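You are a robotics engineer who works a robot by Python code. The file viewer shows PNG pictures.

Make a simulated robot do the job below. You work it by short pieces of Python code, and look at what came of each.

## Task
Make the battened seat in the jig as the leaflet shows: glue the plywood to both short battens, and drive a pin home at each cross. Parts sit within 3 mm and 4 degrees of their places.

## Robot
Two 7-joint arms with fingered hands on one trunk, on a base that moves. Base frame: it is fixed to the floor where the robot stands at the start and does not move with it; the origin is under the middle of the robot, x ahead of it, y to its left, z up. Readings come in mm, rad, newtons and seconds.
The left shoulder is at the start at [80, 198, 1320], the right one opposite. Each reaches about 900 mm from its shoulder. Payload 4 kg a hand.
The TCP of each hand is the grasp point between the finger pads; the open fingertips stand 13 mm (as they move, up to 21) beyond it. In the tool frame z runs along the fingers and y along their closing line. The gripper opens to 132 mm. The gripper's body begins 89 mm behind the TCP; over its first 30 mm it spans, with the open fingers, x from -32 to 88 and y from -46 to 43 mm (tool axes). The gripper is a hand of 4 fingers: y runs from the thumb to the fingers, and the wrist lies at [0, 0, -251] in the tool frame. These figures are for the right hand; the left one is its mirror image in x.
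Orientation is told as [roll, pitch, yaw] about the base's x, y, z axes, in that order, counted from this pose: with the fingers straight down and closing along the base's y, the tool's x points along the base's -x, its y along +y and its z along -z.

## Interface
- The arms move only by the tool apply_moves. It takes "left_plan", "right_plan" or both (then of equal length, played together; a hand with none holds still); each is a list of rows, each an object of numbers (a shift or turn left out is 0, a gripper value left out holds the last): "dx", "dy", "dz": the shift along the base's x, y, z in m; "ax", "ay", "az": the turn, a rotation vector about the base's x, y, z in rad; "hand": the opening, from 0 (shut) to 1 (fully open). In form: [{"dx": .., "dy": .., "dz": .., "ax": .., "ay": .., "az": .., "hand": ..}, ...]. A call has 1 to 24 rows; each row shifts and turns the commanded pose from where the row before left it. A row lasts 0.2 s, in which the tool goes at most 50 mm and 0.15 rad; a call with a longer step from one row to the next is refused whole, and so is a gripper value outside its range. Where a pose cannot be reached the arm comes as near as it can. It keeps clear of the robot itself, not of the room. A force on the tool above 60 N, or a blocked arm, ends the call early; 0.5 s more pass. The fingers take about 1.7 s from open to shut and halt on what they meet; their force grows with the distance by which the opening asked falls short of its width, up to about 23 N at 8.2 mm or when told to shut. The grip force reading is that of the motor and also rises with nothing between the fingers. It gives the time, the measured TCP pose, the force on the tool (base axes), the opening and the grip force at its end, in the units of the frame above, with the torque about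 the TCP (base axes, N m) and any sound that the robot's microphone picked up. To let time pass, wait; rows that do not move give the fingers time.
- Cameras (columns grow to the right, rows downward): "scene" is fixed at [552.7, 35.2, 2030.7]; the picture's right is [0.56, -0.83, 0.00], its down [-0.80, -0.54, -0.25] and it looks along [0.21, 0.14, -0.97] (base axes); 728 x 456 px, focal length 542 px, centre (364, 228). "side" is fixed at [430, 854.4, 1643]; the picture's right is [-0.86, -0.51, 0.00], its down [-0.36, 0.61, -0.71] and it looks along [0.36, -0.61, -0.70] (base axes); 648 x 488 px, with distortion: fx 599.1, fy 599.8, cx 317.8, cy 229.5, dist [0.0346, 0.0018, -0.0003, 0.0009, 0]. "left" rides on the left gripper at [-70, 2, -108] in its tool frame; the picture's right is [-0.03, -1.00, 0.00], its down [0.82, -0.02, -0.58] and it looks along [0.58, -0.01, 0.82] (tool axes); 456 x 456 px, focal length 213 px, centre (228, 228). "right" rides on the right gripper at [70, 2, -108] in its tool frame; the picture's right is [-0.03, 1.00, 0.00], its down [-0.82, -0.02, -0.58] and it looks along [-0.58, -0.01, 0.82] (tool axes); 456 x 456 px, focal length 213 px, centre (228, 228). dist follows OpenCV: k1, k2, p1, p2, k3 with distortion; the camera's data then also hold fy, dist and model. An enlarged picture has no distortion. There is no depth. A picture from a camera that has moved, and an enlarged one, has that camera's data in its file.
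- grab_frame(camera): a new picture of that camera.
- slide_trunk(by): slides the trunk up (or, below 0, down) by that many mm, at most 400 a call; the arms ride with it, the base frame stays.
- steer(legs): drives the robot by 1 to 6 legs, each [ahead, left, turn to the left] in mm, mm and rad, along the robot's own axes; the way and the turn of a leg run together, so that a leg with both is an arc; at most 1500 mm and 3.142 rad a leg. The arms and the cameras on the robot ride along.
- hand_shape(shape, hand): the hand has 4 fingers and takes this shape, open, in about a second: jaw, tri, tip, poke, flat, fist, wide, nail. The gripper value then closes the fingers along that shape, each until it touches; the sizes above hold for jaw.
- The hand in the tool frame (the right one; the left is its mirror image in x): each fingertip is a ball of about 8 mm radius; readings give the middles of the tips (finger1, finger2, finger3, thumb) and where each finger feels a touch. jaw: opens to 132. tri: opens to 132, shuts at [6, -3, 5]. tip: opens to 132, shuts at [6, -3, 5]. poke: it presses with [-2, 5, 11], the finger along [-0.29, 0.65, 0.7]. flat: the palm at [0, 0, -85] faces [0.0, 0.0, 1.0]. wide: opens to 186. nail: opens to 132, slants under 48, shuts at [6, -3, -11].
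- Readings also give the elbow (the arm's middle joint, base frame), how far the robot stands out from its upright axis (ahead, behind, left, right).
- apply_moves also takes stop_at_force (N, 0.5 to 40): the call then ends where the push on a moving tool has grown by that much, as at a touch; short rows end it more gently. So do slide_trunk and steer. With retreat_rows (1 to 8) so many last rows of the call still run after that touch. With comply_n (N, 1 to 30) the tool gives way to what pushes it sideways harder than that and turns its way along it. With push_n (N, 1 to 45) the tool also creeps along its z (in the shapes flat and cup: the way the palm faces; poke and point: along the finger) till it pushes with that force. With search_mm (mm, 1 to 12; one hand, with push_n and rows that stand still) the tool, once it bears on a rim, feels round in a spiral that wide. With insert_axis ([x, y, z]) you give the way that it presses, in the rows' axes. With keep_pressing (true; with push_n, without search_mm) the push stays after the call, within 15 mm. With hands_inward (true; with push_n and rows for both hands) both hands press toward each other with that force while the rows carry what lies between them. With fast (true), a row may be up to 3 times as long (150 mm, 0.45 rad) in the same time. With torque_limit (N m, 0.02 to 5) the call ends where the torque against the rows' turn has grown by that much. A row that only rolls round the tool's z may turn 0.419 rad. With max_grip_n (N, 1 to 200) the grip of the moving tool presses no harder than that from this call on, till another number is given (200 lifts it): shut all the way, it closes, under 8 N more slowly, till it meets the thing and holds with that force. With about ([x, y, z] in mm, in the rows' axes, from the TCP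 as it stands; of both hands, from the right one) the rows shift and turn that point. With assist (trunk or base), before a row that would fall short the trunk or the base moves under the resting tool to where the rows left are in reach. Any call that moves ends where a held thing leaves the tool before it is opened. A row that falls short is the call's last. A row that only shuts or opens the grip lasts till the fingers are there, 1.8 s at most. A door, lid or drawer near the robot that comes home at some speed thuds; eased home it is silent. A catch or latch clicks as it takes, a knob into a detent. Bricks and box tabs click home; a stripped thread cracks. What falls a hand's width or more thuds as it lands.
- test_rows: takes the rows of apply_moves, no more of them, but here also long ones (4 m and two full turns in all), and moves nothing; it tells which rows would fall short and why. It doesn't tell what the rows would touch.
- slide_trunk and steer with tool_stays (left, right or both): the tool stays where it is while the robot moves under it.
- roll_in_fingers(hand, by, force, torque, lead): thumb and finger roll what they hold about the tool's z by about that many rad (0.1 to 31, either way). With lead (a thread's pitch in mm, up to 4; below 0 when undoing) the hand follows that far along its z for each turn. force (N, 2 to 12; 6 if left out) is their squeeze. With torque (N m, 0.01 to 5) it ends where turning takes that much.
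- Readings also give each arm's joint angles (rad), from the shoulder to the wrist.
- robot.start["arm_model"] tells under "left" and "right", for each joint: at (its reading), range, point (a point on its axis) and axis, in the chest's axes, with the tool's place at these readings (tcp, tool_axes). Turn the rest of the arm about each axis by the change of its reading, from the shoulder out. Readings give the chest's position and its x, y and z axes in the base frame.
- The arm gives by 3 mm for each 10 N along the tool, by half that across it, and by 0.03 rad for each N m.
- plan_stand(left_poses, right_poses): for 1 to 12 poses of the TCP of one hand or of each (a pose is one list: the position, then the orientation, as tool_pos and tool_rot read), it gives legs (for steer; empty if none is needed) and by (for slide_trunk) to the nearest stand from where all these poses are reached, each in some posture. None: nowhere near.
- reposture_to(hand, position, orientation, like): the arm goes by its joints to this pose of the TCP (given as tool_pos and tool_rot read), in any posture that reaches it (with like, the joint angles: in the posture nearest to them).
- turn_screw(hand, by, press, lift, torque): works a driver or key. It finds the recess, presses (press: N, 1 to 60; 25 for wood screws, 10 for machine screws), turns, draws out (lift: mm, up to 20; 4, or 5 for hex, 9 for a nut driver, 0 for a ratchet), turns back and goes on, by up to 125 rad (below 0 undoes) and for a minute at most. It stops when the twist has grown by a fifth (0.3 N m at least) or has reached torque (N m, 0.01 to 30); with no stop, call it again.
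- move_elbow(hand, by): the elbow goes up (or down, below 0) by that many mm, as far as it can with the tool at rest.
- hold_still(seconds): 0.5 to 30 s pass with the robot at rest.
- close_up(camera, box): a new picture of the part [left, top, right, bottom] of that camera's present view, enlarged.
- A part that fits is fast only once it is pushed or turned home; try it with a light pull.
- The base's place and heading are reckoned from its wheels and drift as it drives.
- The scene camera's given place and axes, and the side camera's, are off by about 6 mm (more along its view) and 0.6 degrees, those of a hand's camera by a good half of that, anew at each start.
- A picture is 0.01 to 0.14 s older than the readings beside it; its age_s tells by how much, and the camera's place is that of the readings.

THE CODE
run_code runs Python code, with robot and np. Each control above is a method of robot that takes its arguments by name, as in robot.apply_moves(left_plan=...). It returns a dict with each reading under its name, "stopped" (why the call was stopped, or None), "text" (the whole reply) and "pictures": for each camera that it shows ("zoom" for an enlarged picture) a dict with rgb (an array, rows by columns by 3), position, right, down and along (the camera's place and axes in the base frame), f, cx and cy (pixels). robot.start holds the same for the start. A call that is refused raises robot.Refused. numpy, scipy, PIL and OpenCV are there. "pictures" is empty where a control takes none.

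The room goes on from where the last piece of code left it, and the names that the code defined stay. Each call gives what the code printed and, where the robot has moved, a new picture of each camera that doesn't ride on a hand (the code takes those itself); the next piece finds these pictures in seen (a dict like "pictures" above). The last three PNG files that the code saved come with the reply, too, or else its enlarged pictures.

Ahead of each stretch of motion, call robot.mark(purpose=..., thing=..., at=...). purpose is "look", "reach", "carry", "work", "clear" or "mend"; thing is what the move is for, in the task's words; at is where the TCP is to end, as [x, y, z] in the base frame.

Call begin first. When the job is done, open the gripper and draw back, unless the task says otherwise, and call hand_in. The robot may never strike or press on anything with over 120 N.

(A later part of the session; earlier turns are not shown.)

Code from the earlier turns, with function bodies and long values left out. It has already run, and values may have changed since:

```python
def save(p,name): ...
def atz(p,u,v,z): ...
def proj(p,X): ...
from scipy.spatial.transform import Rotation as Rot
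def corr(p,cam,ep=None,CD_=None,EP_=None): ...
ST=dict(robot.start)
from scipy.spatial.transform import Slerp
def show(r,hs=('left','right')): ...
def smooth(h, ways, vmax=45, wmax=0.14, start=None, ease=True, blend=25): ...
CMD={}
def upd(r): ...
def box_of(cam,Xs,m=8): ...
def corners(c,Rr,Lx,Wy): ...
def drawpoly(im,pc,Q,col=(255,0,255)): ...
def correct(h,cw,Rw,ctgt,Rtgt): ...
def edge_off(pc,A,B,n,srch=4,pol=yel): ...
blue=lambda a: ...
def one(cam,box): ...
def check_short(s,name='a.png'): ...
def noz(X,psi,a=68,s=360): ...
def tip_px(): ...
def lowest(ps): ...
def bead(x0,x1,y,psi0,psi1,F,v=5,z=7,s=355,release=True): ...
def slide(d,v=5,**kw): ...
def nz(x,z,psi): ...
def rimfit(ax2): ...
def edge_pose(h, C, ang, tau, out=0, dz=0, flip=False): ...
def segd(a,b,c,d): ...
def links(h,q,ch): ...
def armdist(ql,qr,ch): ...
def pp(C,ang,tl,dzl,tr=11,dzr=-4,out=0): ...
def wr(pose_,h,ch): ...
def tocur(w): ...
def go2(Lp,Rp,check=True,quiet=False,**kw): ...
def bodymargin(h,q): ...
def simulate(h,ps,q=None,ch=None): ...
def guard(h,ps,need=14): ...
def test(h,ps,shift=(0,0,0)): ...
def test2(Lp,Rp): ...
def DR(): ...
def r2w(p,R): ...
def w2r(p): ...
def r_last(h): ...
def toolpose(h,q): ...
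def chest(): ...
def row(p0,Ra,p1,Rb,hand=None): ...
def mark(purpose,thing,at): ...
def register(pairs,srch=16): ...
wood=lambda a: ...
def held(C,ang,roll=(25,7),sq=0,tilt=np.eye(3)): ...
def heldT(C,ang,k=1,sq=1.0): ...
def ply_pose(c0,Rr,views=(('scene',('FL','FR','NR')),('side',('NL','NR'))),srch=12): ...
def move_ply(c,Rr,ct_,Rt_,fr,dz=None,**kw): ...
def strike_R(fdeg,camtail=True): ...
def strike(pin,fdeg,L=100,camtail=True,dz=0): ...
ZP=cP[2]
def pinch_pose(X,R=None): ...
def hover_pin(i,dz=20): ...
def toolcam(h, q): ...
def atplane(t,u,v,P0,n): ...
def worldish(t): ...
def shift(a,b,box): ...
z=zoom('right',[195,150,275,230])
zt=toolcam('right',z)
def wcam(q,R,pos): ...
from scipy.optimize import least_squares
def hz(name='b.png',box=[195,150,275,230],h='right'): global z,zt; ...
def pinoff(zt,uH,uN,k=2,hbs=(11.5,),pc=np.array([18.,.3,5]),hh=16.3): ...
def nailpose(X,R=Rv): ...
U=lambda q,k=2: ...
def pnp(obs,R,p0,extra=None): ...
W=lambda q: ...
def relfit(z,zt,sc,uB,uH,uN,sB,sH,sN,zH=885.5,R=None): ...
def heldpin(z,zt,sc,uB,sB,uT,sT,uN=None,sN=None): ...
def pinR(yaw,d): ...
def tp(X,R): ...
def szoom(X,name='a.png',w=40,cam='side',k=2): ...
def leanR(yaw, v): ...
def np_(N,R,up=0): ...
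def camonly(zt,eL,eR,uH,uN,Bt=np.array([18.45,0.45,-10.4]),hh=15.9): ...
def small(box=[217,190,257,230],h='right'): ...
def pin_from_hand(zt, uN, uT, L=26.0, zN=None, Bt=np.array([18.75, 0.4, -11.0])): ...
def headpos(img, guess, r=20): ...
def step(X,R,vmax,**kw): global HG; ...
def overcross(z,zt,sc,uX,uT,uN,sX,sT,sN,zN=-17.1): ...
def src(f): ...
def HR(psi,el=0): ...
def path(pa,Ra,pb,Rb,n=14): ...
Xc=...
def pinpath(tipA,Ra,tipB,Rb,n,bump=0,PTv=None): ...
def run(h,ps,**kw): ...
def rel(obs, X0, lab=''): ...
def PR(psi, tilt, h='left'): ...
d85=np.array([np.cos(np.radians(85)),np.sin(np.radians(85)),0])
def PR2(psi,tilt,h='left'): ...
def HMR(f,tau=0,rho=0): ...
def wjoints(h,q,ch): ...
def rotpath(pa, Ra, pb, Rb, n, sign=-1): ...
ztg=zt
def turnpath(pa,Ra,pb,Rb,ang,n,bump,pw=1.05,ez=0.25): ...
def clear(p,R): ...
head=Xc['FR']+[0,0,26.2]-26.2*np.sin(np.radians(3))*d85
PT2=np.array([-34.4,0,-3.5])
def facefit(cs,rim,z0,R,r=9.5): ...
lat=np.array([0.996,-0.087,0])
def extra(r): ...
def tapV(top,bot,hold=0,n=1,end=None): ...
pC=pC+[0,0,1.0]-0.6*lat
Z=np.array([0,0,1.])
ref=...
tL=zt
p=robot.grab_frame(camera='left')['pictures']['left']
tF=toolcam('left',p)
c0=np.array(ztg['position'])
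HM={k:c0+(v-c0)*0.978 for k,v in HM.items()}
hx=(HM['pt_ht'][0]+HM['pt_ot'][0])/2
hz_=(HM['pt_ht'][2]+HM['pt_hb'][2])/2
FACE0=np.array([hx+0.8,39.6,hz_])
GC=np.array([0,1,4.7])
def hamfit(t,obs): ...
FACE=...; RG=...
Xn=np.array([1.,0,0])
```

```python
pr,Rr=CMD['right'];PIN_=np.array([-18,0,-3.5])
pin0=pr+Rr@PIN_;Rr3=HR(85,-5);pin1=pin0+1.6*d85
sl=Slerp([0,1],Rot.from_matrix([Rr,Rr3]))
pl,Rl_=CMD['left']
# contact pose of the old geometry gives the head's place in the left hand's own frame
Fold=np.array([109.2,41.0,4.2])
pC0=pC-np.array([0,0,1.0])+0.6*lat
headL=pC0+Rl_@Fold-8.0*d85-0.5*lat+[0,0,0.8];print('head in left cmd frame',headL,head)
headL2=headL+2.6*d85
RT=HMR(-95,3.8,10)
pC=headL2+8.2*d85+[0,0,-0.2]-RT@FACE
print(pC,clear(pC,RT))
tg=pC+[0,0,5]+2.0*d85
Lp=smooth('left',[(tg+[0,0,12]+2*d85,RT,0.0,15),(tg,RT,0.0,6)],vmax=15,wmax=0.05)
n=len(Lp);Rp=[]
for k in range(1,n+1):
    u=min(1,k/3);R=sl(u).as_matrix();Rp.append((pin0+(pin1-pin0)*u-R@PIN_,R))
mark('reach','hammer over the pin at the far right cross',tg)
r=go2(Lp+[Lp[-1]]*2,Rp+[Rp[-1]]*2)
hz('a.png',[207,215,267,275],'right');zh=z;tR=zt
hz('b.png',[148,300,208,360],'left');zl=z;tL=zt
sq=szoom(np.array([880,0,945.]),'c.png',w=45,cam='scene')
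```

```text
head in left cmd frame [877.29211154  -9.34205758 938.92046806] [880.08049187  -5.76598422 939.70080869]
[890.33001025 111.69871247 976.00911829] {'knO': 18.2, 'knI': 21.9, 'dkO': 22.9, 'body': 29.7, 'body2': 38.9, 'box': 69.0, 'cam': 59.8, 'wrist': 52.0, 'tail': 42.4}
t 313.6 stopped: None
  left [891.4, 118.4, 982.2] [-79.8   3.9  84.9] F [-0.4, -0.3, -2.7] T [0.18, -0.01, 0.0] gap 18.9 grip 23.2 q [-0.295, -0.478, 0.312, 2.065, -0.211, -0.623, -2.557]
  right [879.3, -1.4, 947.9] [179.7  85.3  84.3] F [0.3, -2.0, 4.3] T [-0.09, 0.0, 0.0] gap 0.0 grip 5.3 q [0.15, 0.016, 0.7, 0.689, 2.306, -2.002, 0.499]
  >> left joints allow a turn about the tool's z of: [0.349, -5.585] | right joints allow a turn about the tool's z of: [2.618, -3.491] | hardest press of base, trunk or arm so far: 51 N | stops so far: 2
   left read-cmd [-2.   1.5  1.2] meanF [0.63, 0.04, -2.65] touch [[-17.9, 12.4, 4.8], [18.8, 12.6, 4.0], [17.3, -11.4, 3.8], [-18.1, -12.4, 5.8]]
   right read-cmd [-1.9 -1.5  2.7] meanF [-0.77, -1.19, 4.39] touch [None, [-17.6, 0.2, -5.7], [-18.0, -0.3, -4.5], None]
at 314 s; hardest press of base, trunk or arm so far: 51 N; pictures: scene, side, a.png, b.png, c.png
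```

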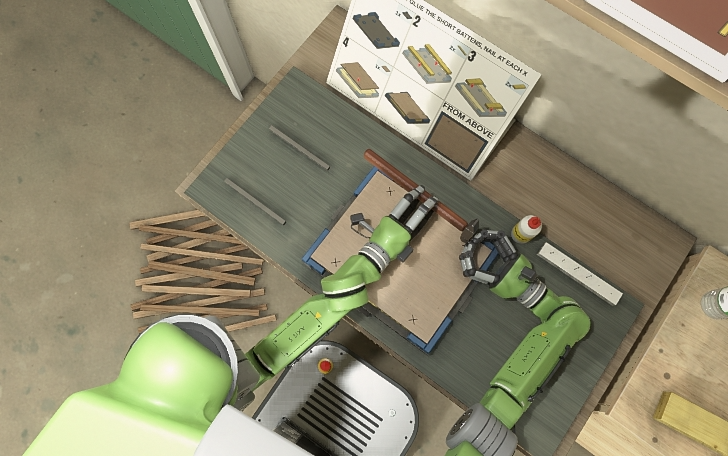

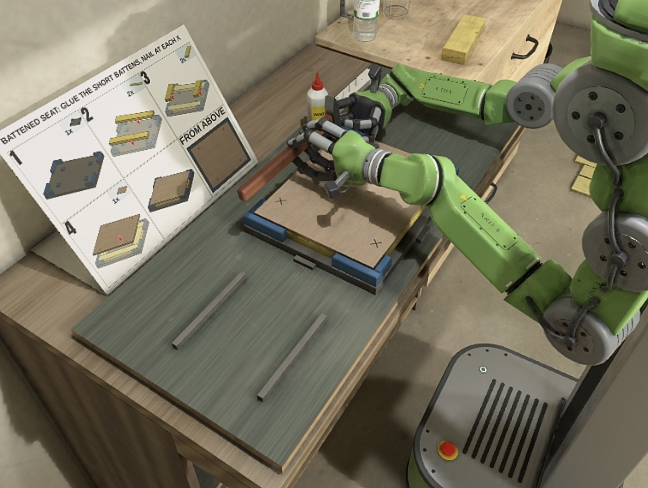

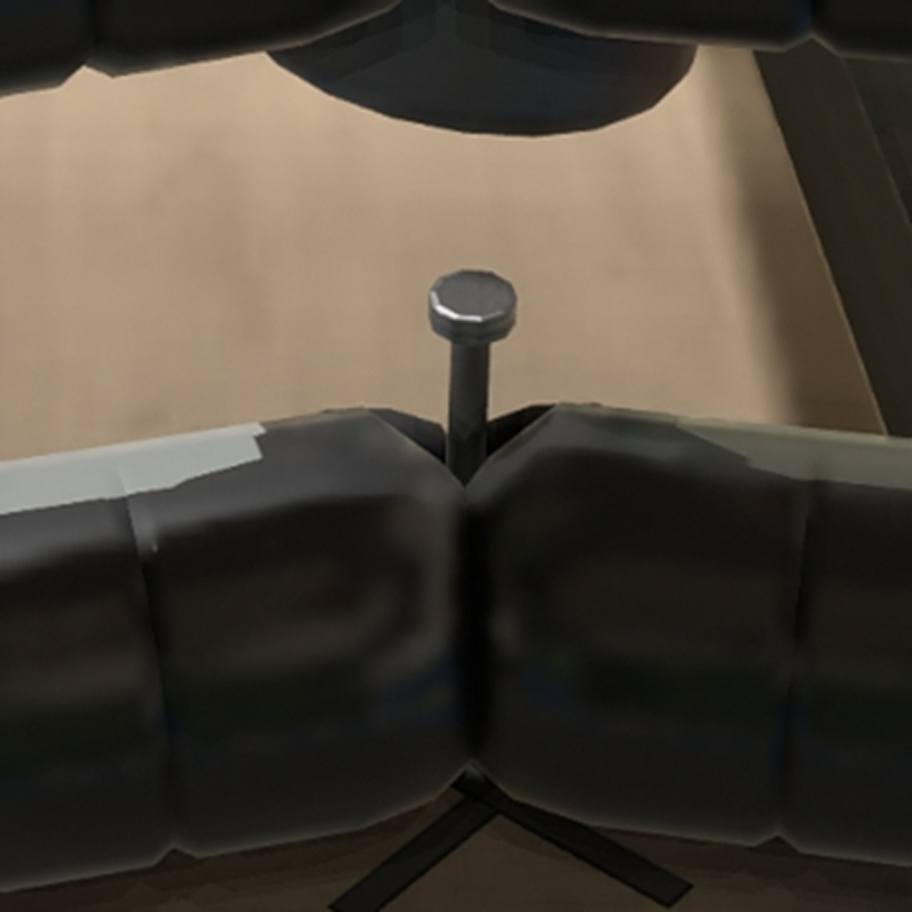

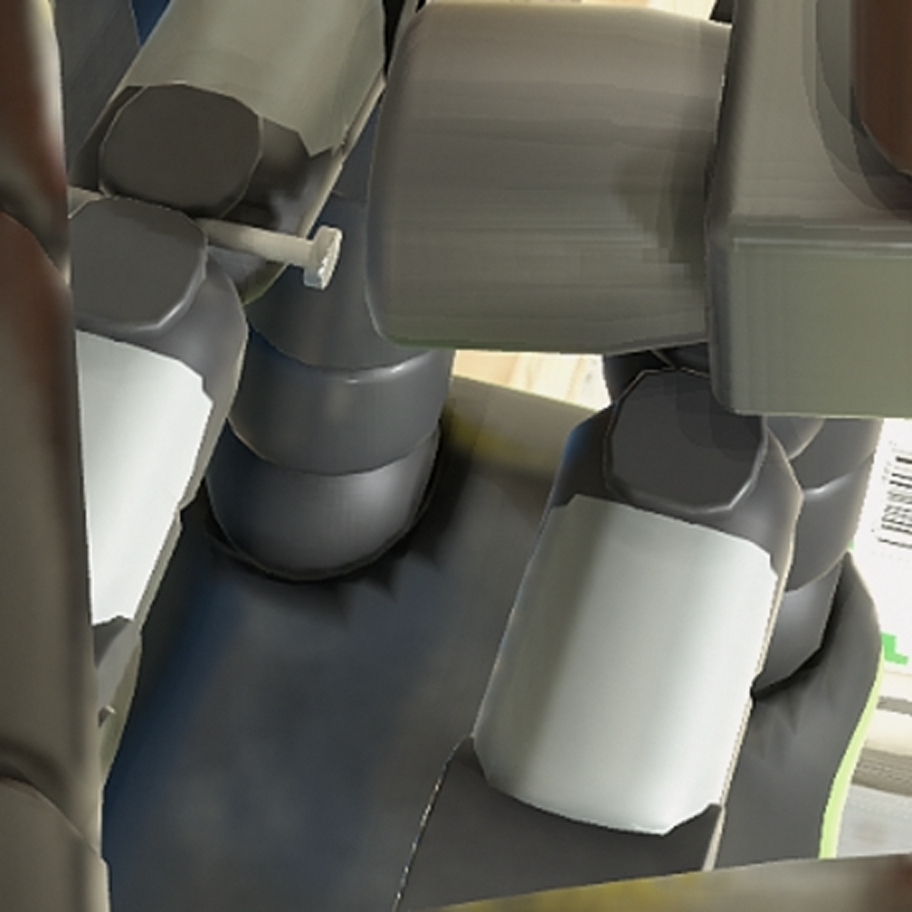

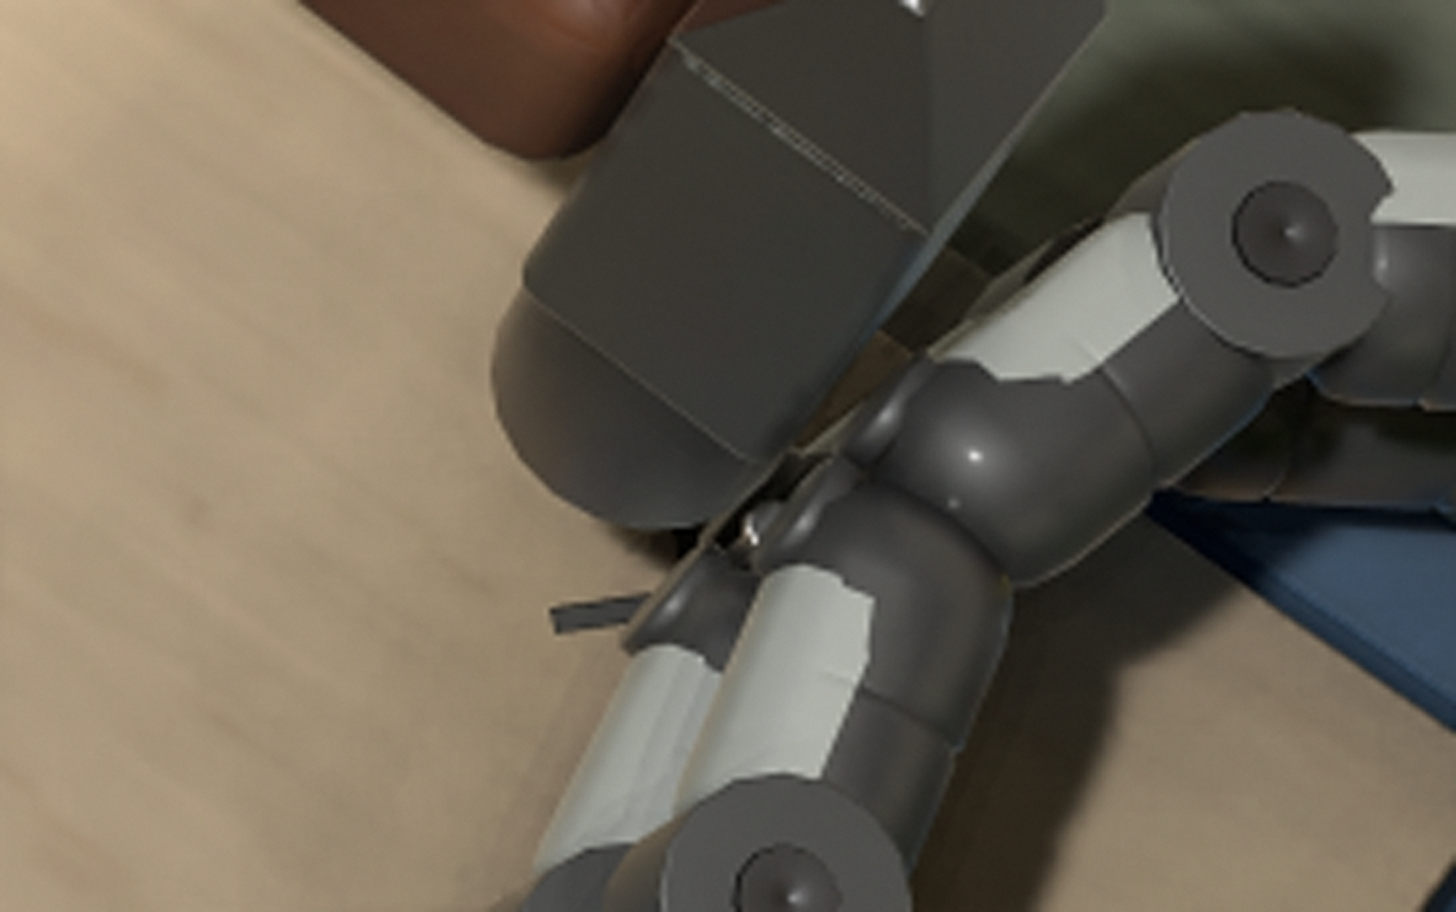

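```python
def simstroke(cmd,model):
    dt=0.001;aims=[]
    for a,b in zip(cmd[:-1],cmd[1:]): aims+=[(a+b)/2,b]
    aims+=[cmd[-1]]*8
    t1,t2,interp=model
    x=y=cmd[0];prev=cmd[0];out=[]
    for a in aims:
        for i in range(100):
            u=prev+(a-prev)*(i+1)/100 if interp else a
            x+=(u-x)*dt/t1;y+=(x-y)*dt/t2;out.append(y)
        prev=a
    o=np.array(out);k=np.argmax(o<=0) if o.min()<=0 else None
    return o.min(),(0 if k is None else (o[k-1]-o[k])/dt/1000)
MOD={'A':(0.11,0.03,True),'B':(0.08,0.08,True),'C':(0.10,0.10,False),'D':(0.16,0.04,False)}
def rep(cmd): print(cmd,{k:'%.0f/%.2f'%simstroke(cmd,m) for k,m in MOD.items()})
for c in ([36,-12,36],[52,-28,52],[50,-40,50],[50,-25,-25,50],[80,-25,-25,80],[100,-30,-30,100],[100,30,-40,100],[100,25,-50,100],[60,-60,60],[60,-65,85],[50,-50,100],[120,40,-40,110],[120,35,-50,100],[60,-30,-20,100],[90,-40,-10,100],[100,-50,0,100]): rep(c)
```

```text
[36, -12, 36] {'A': '5/0.00', 'B': '6/0.00', 'C': '9/0.00', 'D': '9/0.00'}
[52, -28, 52] {'A': '0/0.00', 'B': '2/0.00', 'C': '7/0.00', 'D': '8/0.00'}
[50, -40, 50] {'A': '-8/0.27', 'B': '-6/0.20', 'C': '-1/0.06', 'D': '0/0.00'}
[50, -25, -25, 50] {'A': '-19/0.22', 'B': '-18/0.21', 'C': '-15/0.17', 'D': '-14/0.15'}
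[80, -25, -25, 80] {'A': '-16/0.22', 'B': '-16/0.22', 'C': '-11/0.18', 'D': '-9/0.16'}
[100, -30, -30, 100] {'A': '-19/0.27', 'B': '-18/0.27', 'C': '-13/0.22', 'D': '-11/0.19'}
[100, 30, -40, 100] {'A': '-7/0.28', 'B': '-5/0.21', 'C': '2/0.00', 'D': '4/0.00'}
[100, 25, -50, 100] {'A': '-15/0.36', 'B': '-12/0.32', 'C': '-5/0.22', 'D': '-3/0.24'}
[60, -60, 60] {'A': '-17/0.44', 'B': '-15/0.36', 'C': '-8/0.23', 'D': '-6/0.25'}
[60, -65, 85] {'A': '-19/0.47', 'B': '-15/0.39', 'C': '-8/0.27', 'D': '-7/0.33'}
[50, -50, 100] {'A': '-11/0.35', 'B': '-7/0.27', 'C': '-1/0.11', 'D': '-2/0.16'}
[120, 40, -40, 110] {'A': '-3/0.19', 'B': '-0/0.03', 'C': '8/0.00', 'D': '10/0.00'}
[120, 35, -50, 100] {'A': '-11/0.36', 'B': '-8/0.29', 'C': '0/0.00', 'D': '2/0.00'}
[60, -30, -20, 100] {'A': '-17/0.24', 'B': '-17/0.23', 'C': '-13/0.18', 'D': '-11/0.16'}
[90, -40, -10, 100] {'A': '-14/0.28', 'B': '-14/0.26', 'C': '-9/0.18', 'D': '-6/0.13'}
[100, -50, 0, 100] {'A': '-14/0.33', 'B': '-13/0.30', 'C': '-7/0.19', 'D': '-3/0.13'}
at 314 s; hardest press of base, trunk or arm so far: 51 N; pictures: none, as the robot has not moved
```

```python
cs=corr(sq,'scene');pl,Rl_=CMD['left']
Hs=atz(cs,768/2,530/2,ZP+26.1);print('head',Hs)
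rim=[(492,372),(510,445),(570,502),(650,528),(700,524)]
RH_=Rl_@RG
for z0 in (943,944.5):
    fc,res=facefit(cs,rim,z0,RH_);D=np.r_[fc,z0]-Hs;print(z0,fc,res.round(2),'out',D@d85,'lat',D@lat)
pr,Rr=CMD['right']
hdR=atplane(tR,473/2,297/2,np.array([0,0,-3.5]),Z);print('head',hdR.round(1))
for zz in (-4,-3,-2,-1):
    P=atplane(tR,480/2,133/2,np.array([0,0,zz]),Z);W=Rr@(P-hdR);print('rim: out %.1f up %.1f'%(W@d85,W[2]))
for xx in (116,118,120): 
    P=atplane(tL,335/2,258/2,np.array([xx,0,0]),Xn);W=Rl_@(FACE-P);print('face-head: out %.1f lat %.1f up %.1f'%(W@d85,W@lat,W[2]))
for xx in (100,): print('face',atplane(tL,368/2,230/2,np.array([xx,0,0]),Xn).round(1))
```

```text
head [878.89681274  -4.78422154 939.60080869]
943 [880.93837607   7.11432617] [ 0.08  0.09 -0.18 -0.05  0.19] out 12.031204114131484 lat 0.998223426243254
944.5 [880.49743626   7.15058479] [ 0.08  0.09 -0.18 -0.05  0.18] out 12.028894321071624 lat 0.5558928829474779
head [-7.7  1.1 -3.5]
rim: out -1.2 up 8.0
rim: out -0.2 up 7.5
rim: out 0.9 up 6.9
rim: out 2.0 up 6.3
face-head: out 8.1 lat 1.3 up 4.3
face-head: out 10.1 lat 0.2 up 4.9
face-head: out 12.2 lat -1.0 up 5.5
face [100.   43.7  -3.9]
at 314 s; hardest press of base, trunk or arm so far: 51 N; pictures: none, as the robot has not moved
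```

```python
pr,Rr=CMD['right'];pl,Rl_=CMD['left']
dR=0.9*lat-1.0*d85+[0,0,1.7]
headL=pl+Rl_@FACE-12.0*d85-0.3*lat-[0,0,5.7]+dR-[0,0,0.8]
RT=HMR(-95,6.3,12);ax=np.sin(np.radians(3.5))*d85+np.cos(np.radians(3.5))*Z
pC=headL+8.3*d85-RT@FACE;print(pC,clear(pC,RT))
tg=pC+4*ax
sl=Slerp([0,1],Rot.from_matrix([Rl_,RT]));F0=pl+Rl_@FACE;F1=tg+RT@FACE
Lp=[];Rp=[]
for u in (0.3,0.65,1,1,1):
    R=sl(min(1,u*1.3)).as_matrix();Lp.append((F0+(F1-F0)*u-R@FACE,R));Rp.append((pr+dR*min(1,u*1.6),Rr))
r=go2(Lp,Rp)
hz('a.png',[207,215,267,275],'right');zh=z;tR=zt
hz('b.png',[148,300,208,360],'left');zl=z;tL=zt
sq=szoom(np.array([880,0,945.]),'c.png',w=45,cam='scene')
```

```text
[891.74451507 110.39158825 971.25242904] {'knO': 14.5, 'knI': 20.6, 'dkO': 18.0, 'body': 26.9, 'body2': 37.9, 'box': 71.2, 'cam': 55.6, 'wrist': 56.4, 'tail': 30.9}
t 315.1 stopped: None
  left [894.9, 114.8, 977.5] [-77.8   6.3  85.6] F [-0.7, -0.5, -2.5] T [0.2, 0.0, 0.02] gap 18.9 grip 22.7 q [-0.304, -0.471, 0.325, 2.058, -0.18, -0.679, -2.513]
  right [882.5, -1.4, 948.2] [177.2  85.1  82. ] F [-0.4, 0.6, 0.4] T [-0.01, 0.02, -0.04] gap 0.0 grip 5.0 q [0.152, 0.021, 0.695, 0.686, 2.313, -2.009, 0.497]
  >> left joints allow a turn about the tool's z of: [0.524, -5.411] | right joints allow a turn about the tool's z of: [2.618, -3.491] | hardest press of base, trunk or arm so far: 51 N | stops so far: 2
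   left read-cmd [0.3 1.  2.3] meanF [-0.13, 0.21, -2.42] touch [[-17.9, 11.8, 5.4], [18.6, 13.2, 3.2], [17.9, -10.3, 3.8], [-18.4, -12.3, 4.8]]
   right read-cmd [ 0.5 -0.4  1.3] meanF [0.28, -0.21, -0.15] touch [None, [-18.0, 0.2, -5.4], [-19.2, 0.0, -5.3], None]
at 315 s; hardest press of base, trunk or arm so far: 51 N; pictures: scene, side, a.png, b.png, c.png
```

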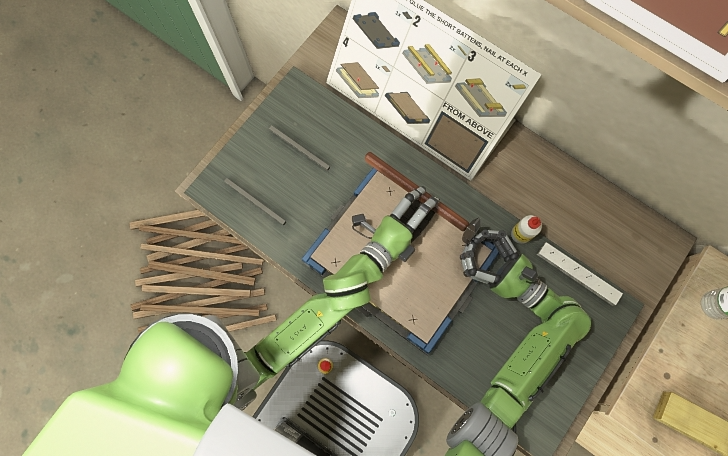

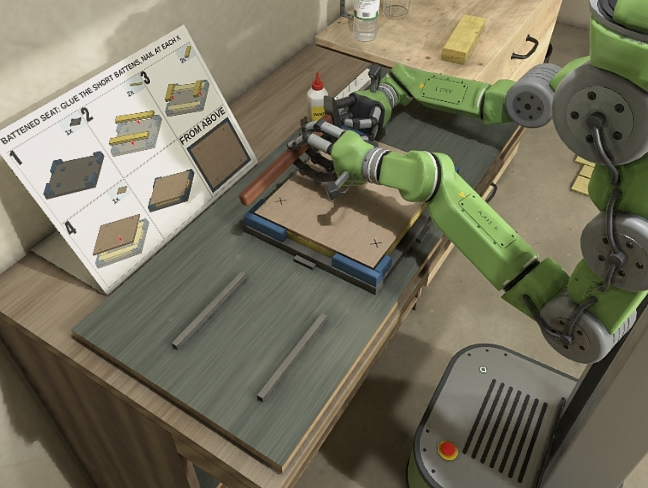

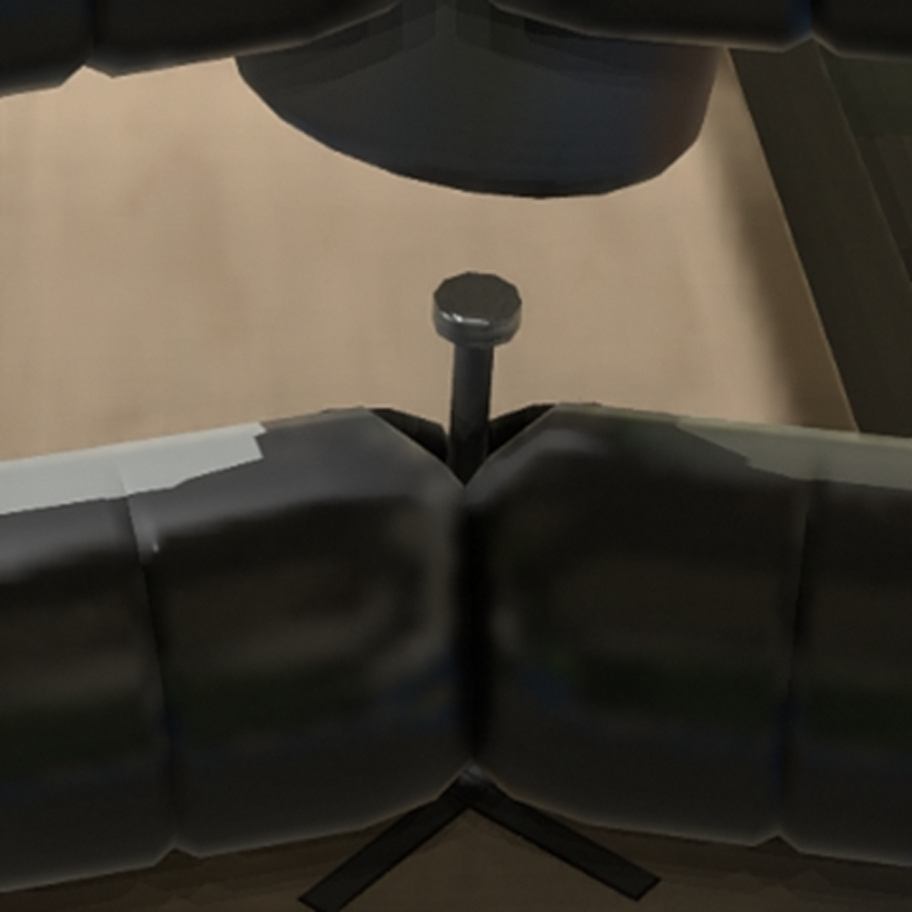

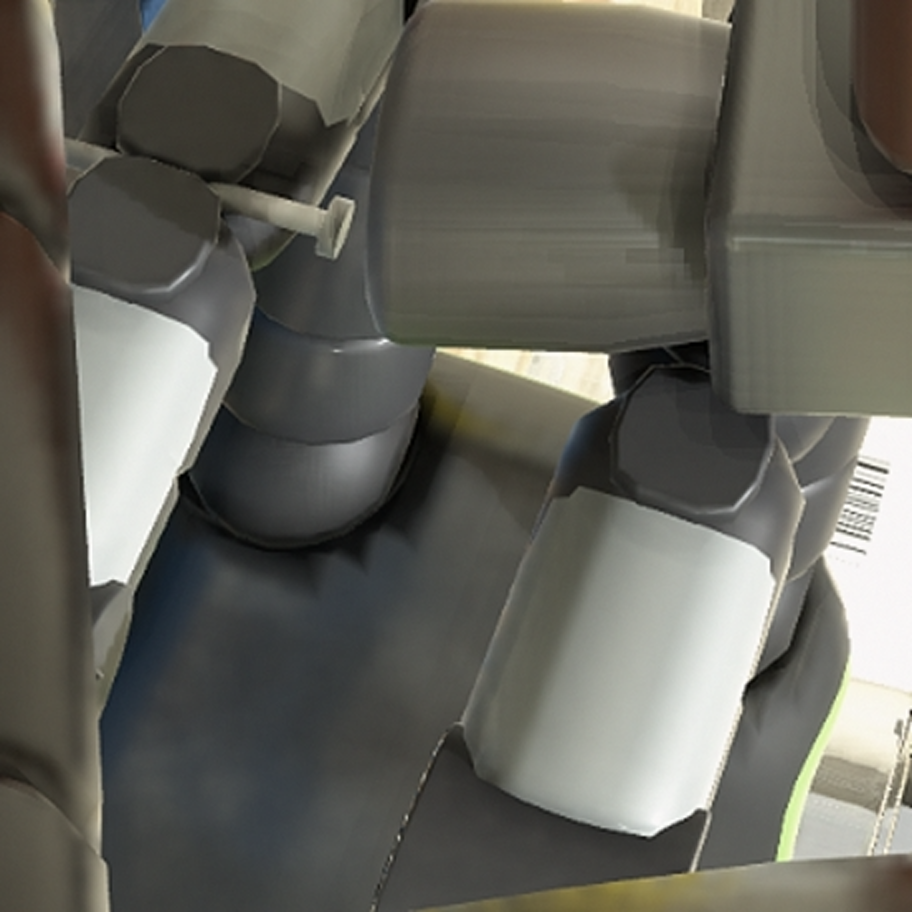

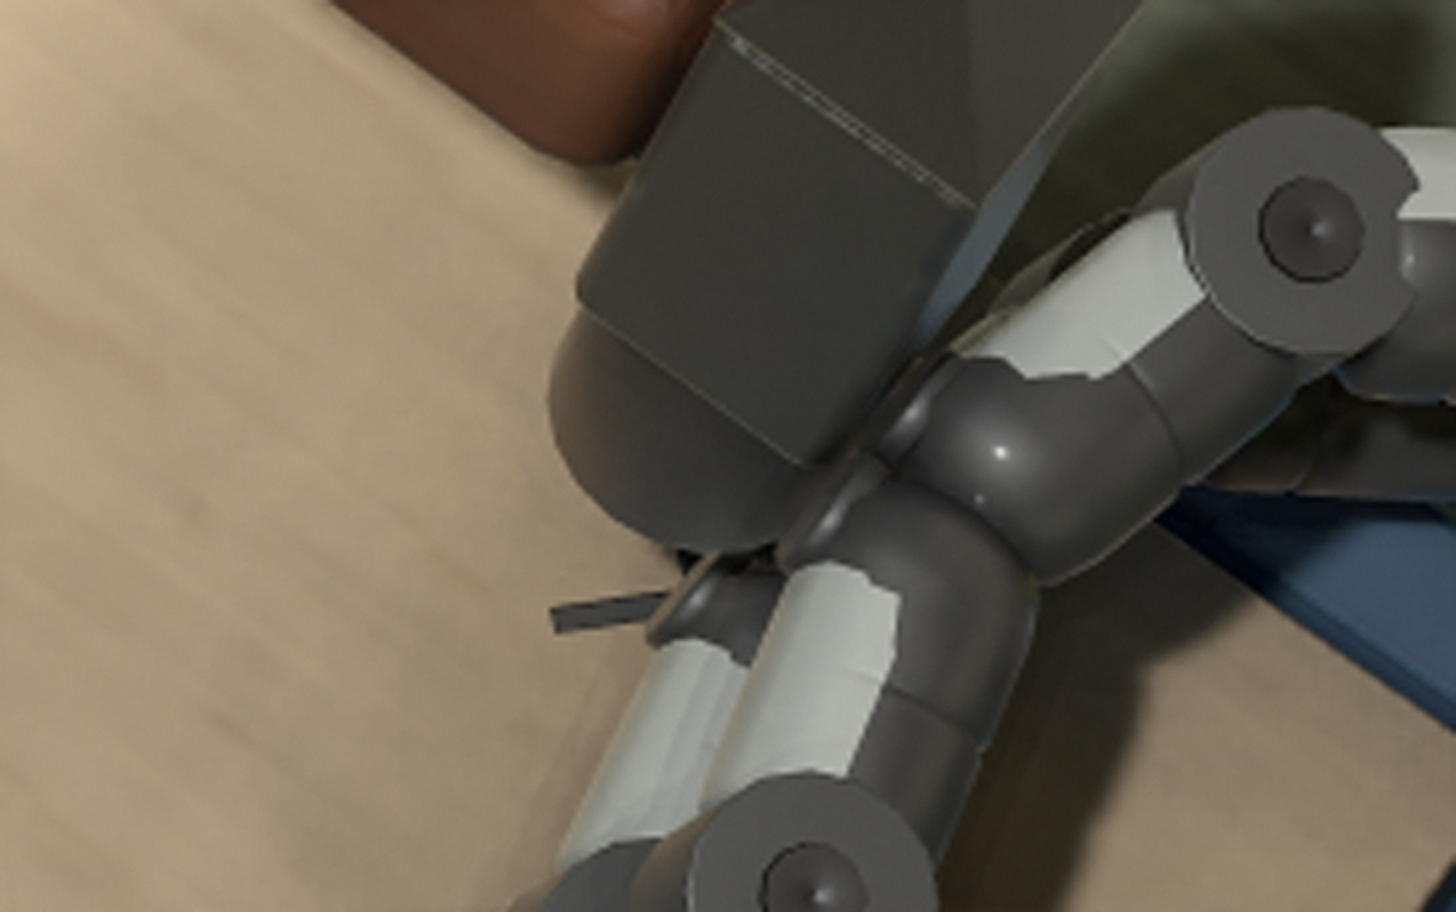

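```python
cs=corr(sq,'scene');pl,Rl_=CMD['left'];pr,Rr=CMD['right']
Hs=atz(cs,795/2,525/2,ZP+26.8)
rim=[(548,402),(566,470),(625,528),(705,554),(760,548)]
fc,res=facefit(cs,rim,944.3,Rl_@RG);D=np.r_[fc,944.3]-Hs;print(res.round(2),'out',D@d85,'lat',D@lat)
hdR=atplane(tR,477/2,298/2,np.array([0,0,-3.5]),Z)
for zz in (-5,-4,-3):
    P=atplane(tR,477/2,192/2,np.array([0,0,zz]),Z);W=Rr@(P-hdR);print('rim: out %.1f up %.1f'%(W@d85,W[2]))
for xx in (116,117,118): 
    P=atplane(tL,348/2,228/2,np.array([xx,0,0]),Xn);W=Rl_@(FACE-P);print('face-head: out %.1f lat %.1f up %.1f'%(W@d85,W@lat,W[2]))
```

```text
[ 0.06  0.04 -0.11 -0.02  0.11] out 9.223789239516105 lat 0.23278308735558387
rim: out -2.0 up 6.0
rim: out -1.0 up 5.4
rim: out 0.1 up 4.8
face-head: out 8.3 lat -0.6 up 4.0
face-head: out 9.3 lat -1.2 up 4.3
face-head: out 10.3 lat -1.8 up 4.5
at 315 s; hardest press of base, trunk or arm so far: 51 N; pictures: none, as the robot has not moved
```

```python
pC=pl-4.5*ax-0.8*d85+0.4*lat
mark('work','tap the pin at the far right cross',pC)
def tapV(top,bot,hold=0,n=1,end=None,pre=2):
    pl,R=CMD['left'];ps=[]
    for i in range(n):
        ps+=[(pC+top*ax,R)]*(1+pre)+[(pC+bot*ax,R)]*(1+hold)
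    e=top if end is None else end
    ps+=[(pC+top*ax,R)]+[(pC+e*ax,R)]*2
    r=run('left',ps,fast=True)
    print('right',r['right_mean force'],r.get('right_touch'),extra(r))
    return r
r=tapV(60,-60)
hz('a.png',[207,215,267,275],'right');zh=z;tR=zt
hz('b.png',[168,270,288,360],'left');zl=z;tL=zt
```

```text
t 317.0 stopped: None
  left [892.5, 119.3, 1033.2] [-77.6   6.2  85.5] F [-0.2, 0.6, -2.4] T [0.18, 0.01, 0.03] gap 18.0 grip 22.9 q [-0.283, -0.482, 0.44, 2.142, -0.019, -0.885, -2.574]
  >> left joints allow a turn about the tool's z of: [0.349, -5.585] | hardest press of base, trunk or arm so far: 51 N | stops so far: 2
 tips [[-18.6, 17.1, 5.5], [18.4, 18.1, 4.6], [18.2, -16.4, 3.3], [-17.8, -17.1, 4.2]] touch [[-18.1, 11.6, 5.9], [19.3, 13.1, 4.5], [18.3, -10.9, 3.9], [-18.2, -12.0, 4.5]] meanF [-0.51, 0.03, -1.93]
right [-0.25, 0.18, -0.03] [None, [-18.8, -0.3, -5.0], [-16.8, 0.3, -4.9], None] ['t: 317.0', 'hardest press of base, trunk or arm so far: 51 N', 'stops so far: 2']
at 317 s; hardest press of base, trunk or arm so far: 51 N; pictures: scene, side, a.png, b.png
```

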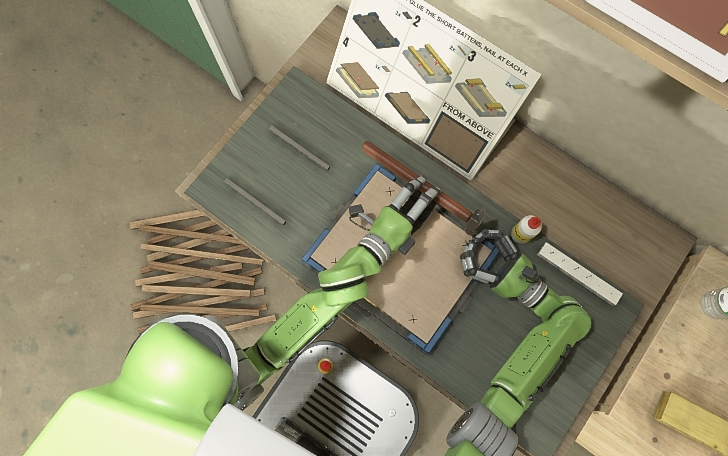

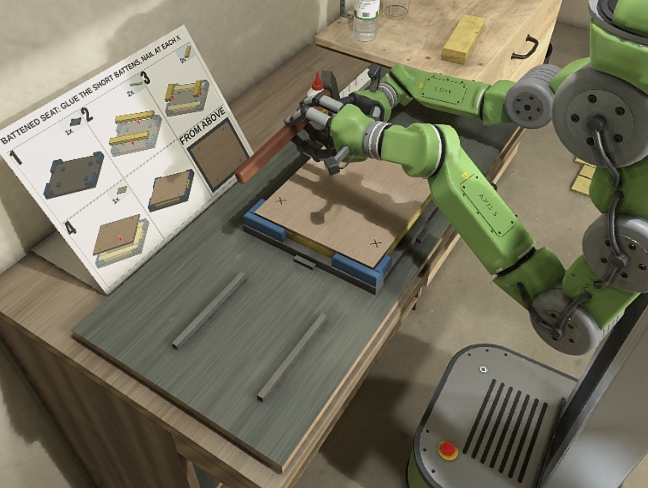

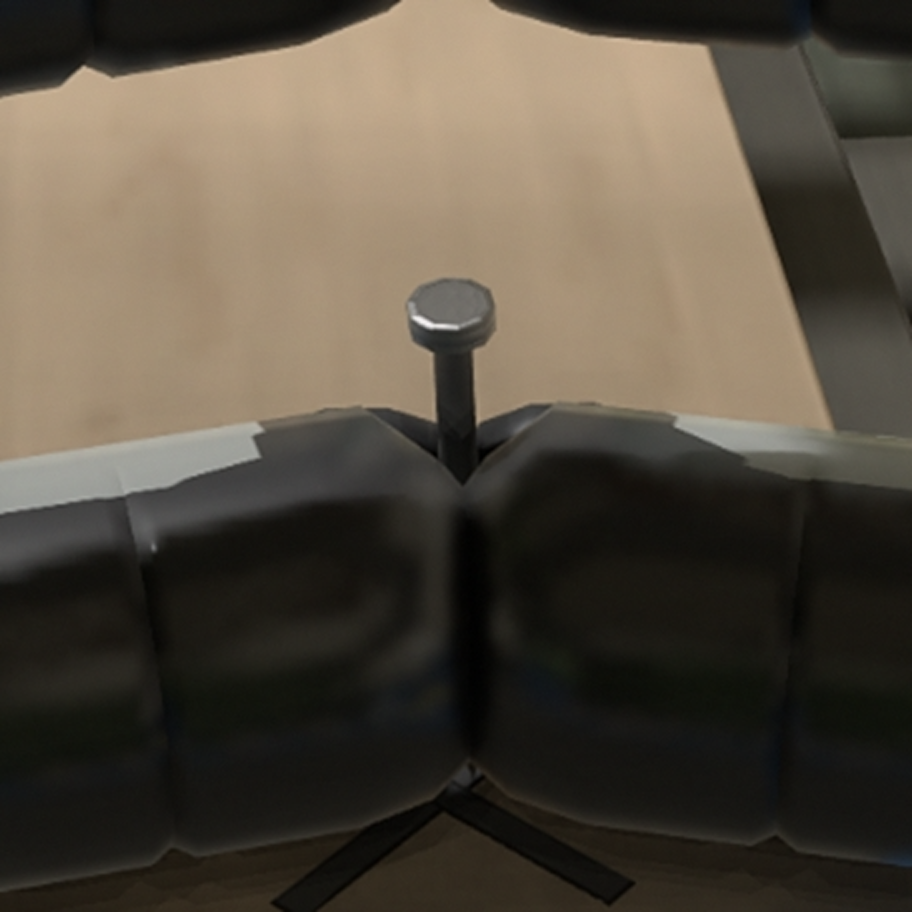

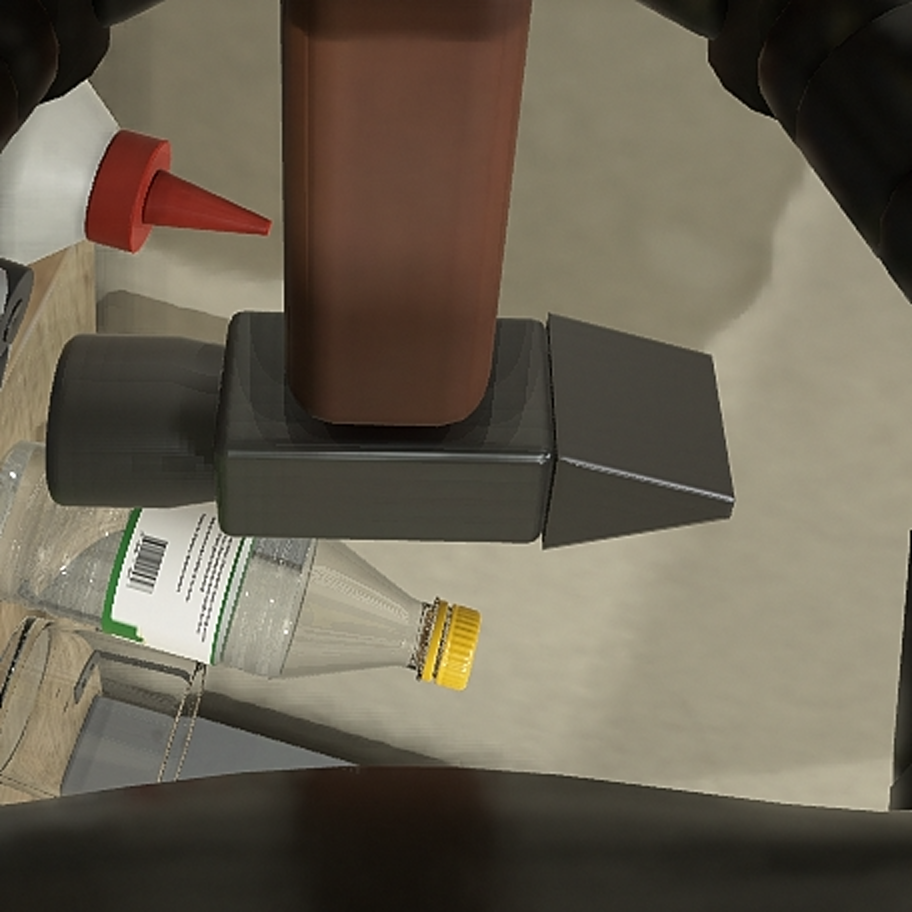

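```python
FACE,RG=hamfit(tL,{'pb_hb':(549,313),'pb_ht':(560,458),'pb_ot':(543,549),'pt_hb':(712,355),'pt_ht':(734,499),'pt_ot':(731,517),'bl_ht':(230,452)})
def dv(a): return np.array([np.cos(np.radians(a)),np.sin(np.radians(a)),0])
def pair(X,d,el=0,roll=9,tau=0,out=8.3):
    Rr=HR(d,el);pr=X-Rr@PT2
    hd=X+26.2*Rr[:,0];Rl=HMR(d-90,tau,roll);pl=hd+out*dv(d)-Rl@FACE
    return pr,Rr,pl,Rl
ql0=np.array(ST['left_joint angles']);qr0=np.array(ST['right_joint angles']);ch0=chest();print(ch0)
pr0,Rr0=CMD['right'];pl0,Rl0=CMD['left']
def evalstand(X,d,ch,el=0):
    pr,Rr,pl,Rl=pair(X,d,el)
    QR,ER,MR=simulate('right',path(pr0,Rr0,pr,Rr,10),qr0,ch)
    QL,EL,ML=simulate('left',path(pl0,Rl0,pl,Rl,10)+[(pl+[0,0,40],Rl),(pl+[0,0,90],Rl),(pl,Rl),(pl-[0,0,40],Rl),(pl-[0,0,85],Rl)],ql0,ch)
    return ER[-1],MR[-1],QR[-1],max(EL[-6:]),min(ML[-6:]),QL[-6],armdist(QL[-6],QR[-1],ch)
for d in (30,40):
  for dx,dy,dz in [(0,0,0),(-60,0,0),(-120,0,0),(0,-100,0),(-60,-100,0),(-120,-100,0),(-60,-180,0),(-120,-100,-50)]:
    ch=(ch0[0]+dx,ch0[1]+dy,ch0[2]+dz,ch0[3])
    e=evalstand(Xc['FR'],d,ch)
    print(d,dx,dy,dz,'R err %.0f m %.0f'%e[:2],e[2].round(2),'| L err %.0f m %.0f'%e[3:5],e[5].round(2),'dist %.0f'%e[6])
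```

```text
rot deg [-0.28 -1.66  2.09] shift [ 0.24 -0.56  0.44] res 2.0 face [108.2  43.    6. ]
(np.float64(343.81861616917735), np.float64(6.54510349468419), np.float64(1282.4000000000003), np.float64(0.6057874209350944))
30 0 0 0 R err 0 m 1 [-0.24 -0.75  0.91  1.36  1.83 -0.32 -0.11] | L err 0 m 81 [-0.88 -0.23  0.29  1.85 -0.82 -1.75 -1.4 ] dist 119
30 -60 0 0 R err 0 m 27 [-0.19 -0.56  0.92  1.16  1.78 -0.37 -0.03] | L err 0 m 92 [-0.74 -0.1   0.28  1.72 -0.84 -1.59 -1.49] dist 119
30 -120 0 0 R err 0 m 51 [-0.16 -0.39  1.07  0.77  1.99 -0.43 -0.22] | L err 0 m 111 [-0.64  0.05  0.26  1.56 -0.86 -1.46 -1.53] dist 119
30 0 -100 0 R err 0 m 36 [-0.58 -0.51  0.7   1.39  1.83  0.08 -0.3 ] | L err 0 m 46 [-0.6  -0.43  0.28  2.05 -0.85 -1.42 -1.58] dist 119
30 -60 -100 0 R err 0 m 52 [-0.48 -0.37  0.78  1.15  1.82 -0.04 -0.24] | L err 0 m 64 [-0.49 -0.28  0.3   1.89 -0.83 -1.3  -1.68] dist 119
30 -120 -100 0 R err 0 m 78 [-0.41 -0.19  0.8   0.9   2.12 -0.13 -0.48] | L err 0 m 90 [-0.41 -0.11  0.3   1.72 -0.83 -1.21 -1.74] dist 119
30 -60 -180 0 R err 0 m 100 [-0.67 -0.03  0.34  1.32  1.89  0.19 -0.41] | L err 0 m 101 [-0.22 -0.07 -0.26  2.27 -0.73 -1.04 -1.94] dist 119
30 -120 -100 -50 R err 0 m 59 [-0.41 -0.32  1.1   0.8   1.45 -0.12  0.18] | L err 0 m 88 [-0.41 -0.12  0.39  1.77 -0.73 -1.29 -1.86] dist 119
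40 0 0 0 R err 0 m 9 [-0.09 -0.7   0.94  1.28  1.83 -0.69  0.09] | L err 0 m 96 [-0.94 -0.1   0.28  1.72 -0.74 -2.06 -1.19] dist 115
40 -60 0 0 R err 0 m 40 [-0.07 -0.49  0.92  1.09  1.82 -0.72  0.11] | L err 0 m 107 [-0.82  0.02  0.27  1.59 -0.79 -1.89 -1.28] dist 114
40 -120 0 0 R err 0 m 62 [-0.06 -0.35  1.32  0.34  2.11 -0.78 -0.21] | L err 0 m 125 [-0.72  0.17  0.24  1.43 -0.83 -1.75 -1.32] dist 105
40 0 -100 0 R err 0 m 21 [-0.43 -0.6   0.91  1.21  1.79 -0.3  -0.07] | L err 0 m 63 [-0.72 -0.33  0.29  1.95 -0.81 -1.78 -1.38] dist 119
40 -60 -100 0 R err 0 m 49 [-0.36 -0.39  0.88  1.03  1.79 -0.38 -0.03] | L err 0 m 78 [-0.6  -0.19  0.31  1.79 -0.84 -1.63 -1.47] dist 119
40 -120 -100 0 R err 0 m 75 [-0.31 -0.22  1.05  0.57  2.07 -0.48 -0.29] | L err 0 m 101 [-0.51 -0.03  0.29  1.62 -0.85 -1.51 -1.52] dist 119
40 -60 -180 0 R err 0 m 74 [-0.55 -0.21  0.77  0.97  1.88 -0.16 -0.23] | L err 0 m 108 [-0.37 -0.   -0.27  2.22 -0.82 -1.37 -1.68] dist 119
40 -120 -100 -50 R err 0 m 72 [-0.31 -0.24  1.    0.85  1.59 -0.44  0.22] | L err 0 m 99 [-0.51 -0.04  0.39  1.68 -0.79 -1.57 -1.64] dist 119
at 317 s; hardest press of base, trunk or arm so far: 51 N; pictures: none, as the robot has not moved
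```

```python
pr,Rr=CMD['right']
mark('mend','pin and hammer, for a square tap',pr+[0,0,8])
R1=HR(78,-2);tip=pr+Rr@PT2+[0,0,9]
r=run('right',pinpath(pr+Rr@PT2,Rr,tip,R1,3,0,PT2))
r=robot.steer(legs=[[-80,0,0]],tool_stays='both');upd(r);show(r);print(r['stopped'],r['robot x, y, heading'],r['chest position'])
for h in ('left','right'): print(h,CMD[h][0].round(1),(r2w(np.array(r[h+'_tool_pos']),np.eye(3))[0]-CMD[h][0]).round(1))
hz('a.png',[207,225,267,285],'right')
```

```text
t 318.1 stopped: None
  right [883.0, 0.0, 956.4] [168.   87.9  65.9] F [-0.2, -0.4, 0.2] T [-0.01, -0.04, 0.01] gap 0.0 grip 4.8 q [0.15, -0.154, 0.812, 0.846, 2.182, -1.82, 0.494]
  >> right joints allow a turn about the tool's z of: [2.793, -3.491] | hardest press of base, trunk or arm so far: 51 N | stops so far: 2
 tips [[18.0, 5.2, -10.3], [-18.3, 6.2, -10.5], [-17.9, -5.9, -11.8], [18.5, -6.2, -11.0]] touch [None, [-19.0, 0.2, -4.6], [-16.9, 0.0, -5.2], None] meanF None
t 320.8 stopped: None
  left [894.2, 119.4, 1032.3] [-77.7   6.4  85.7] F [0.1, 0.1, -2.7] T [0.16, 0.0, -0.03] gap 18.3 grip 22.9 q [-0.213, -0.248, 0.456, 1.899, 0.079, -0.878, -2.665]
  right [883.4, -0.4, 956.1] [169.1  87.9  67. ] F [0.9, 0.5, 0.2] T [-0.02, 0.0, 0.02] gap 0.0 grip 5.0 q [0.126, 0.25, 0.588, 0.572, 2.18, -1.794, 0.386]
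  >> hardest press of base, trunk or arm so far: 51 N | stops so far: 2
None [267.4, 9.7, 0.011] [268.2, 8.0, 1281.7]
left [ 892.4  113.2 1030.6] [-1.   3.   1.7]
right [879.8  -2.4 955.8] [ 0.9 -1.2  0.3]
at 321 s; hardest press of base, trunk or arm so far: 51 N; pictures: scene, side, a.png
```

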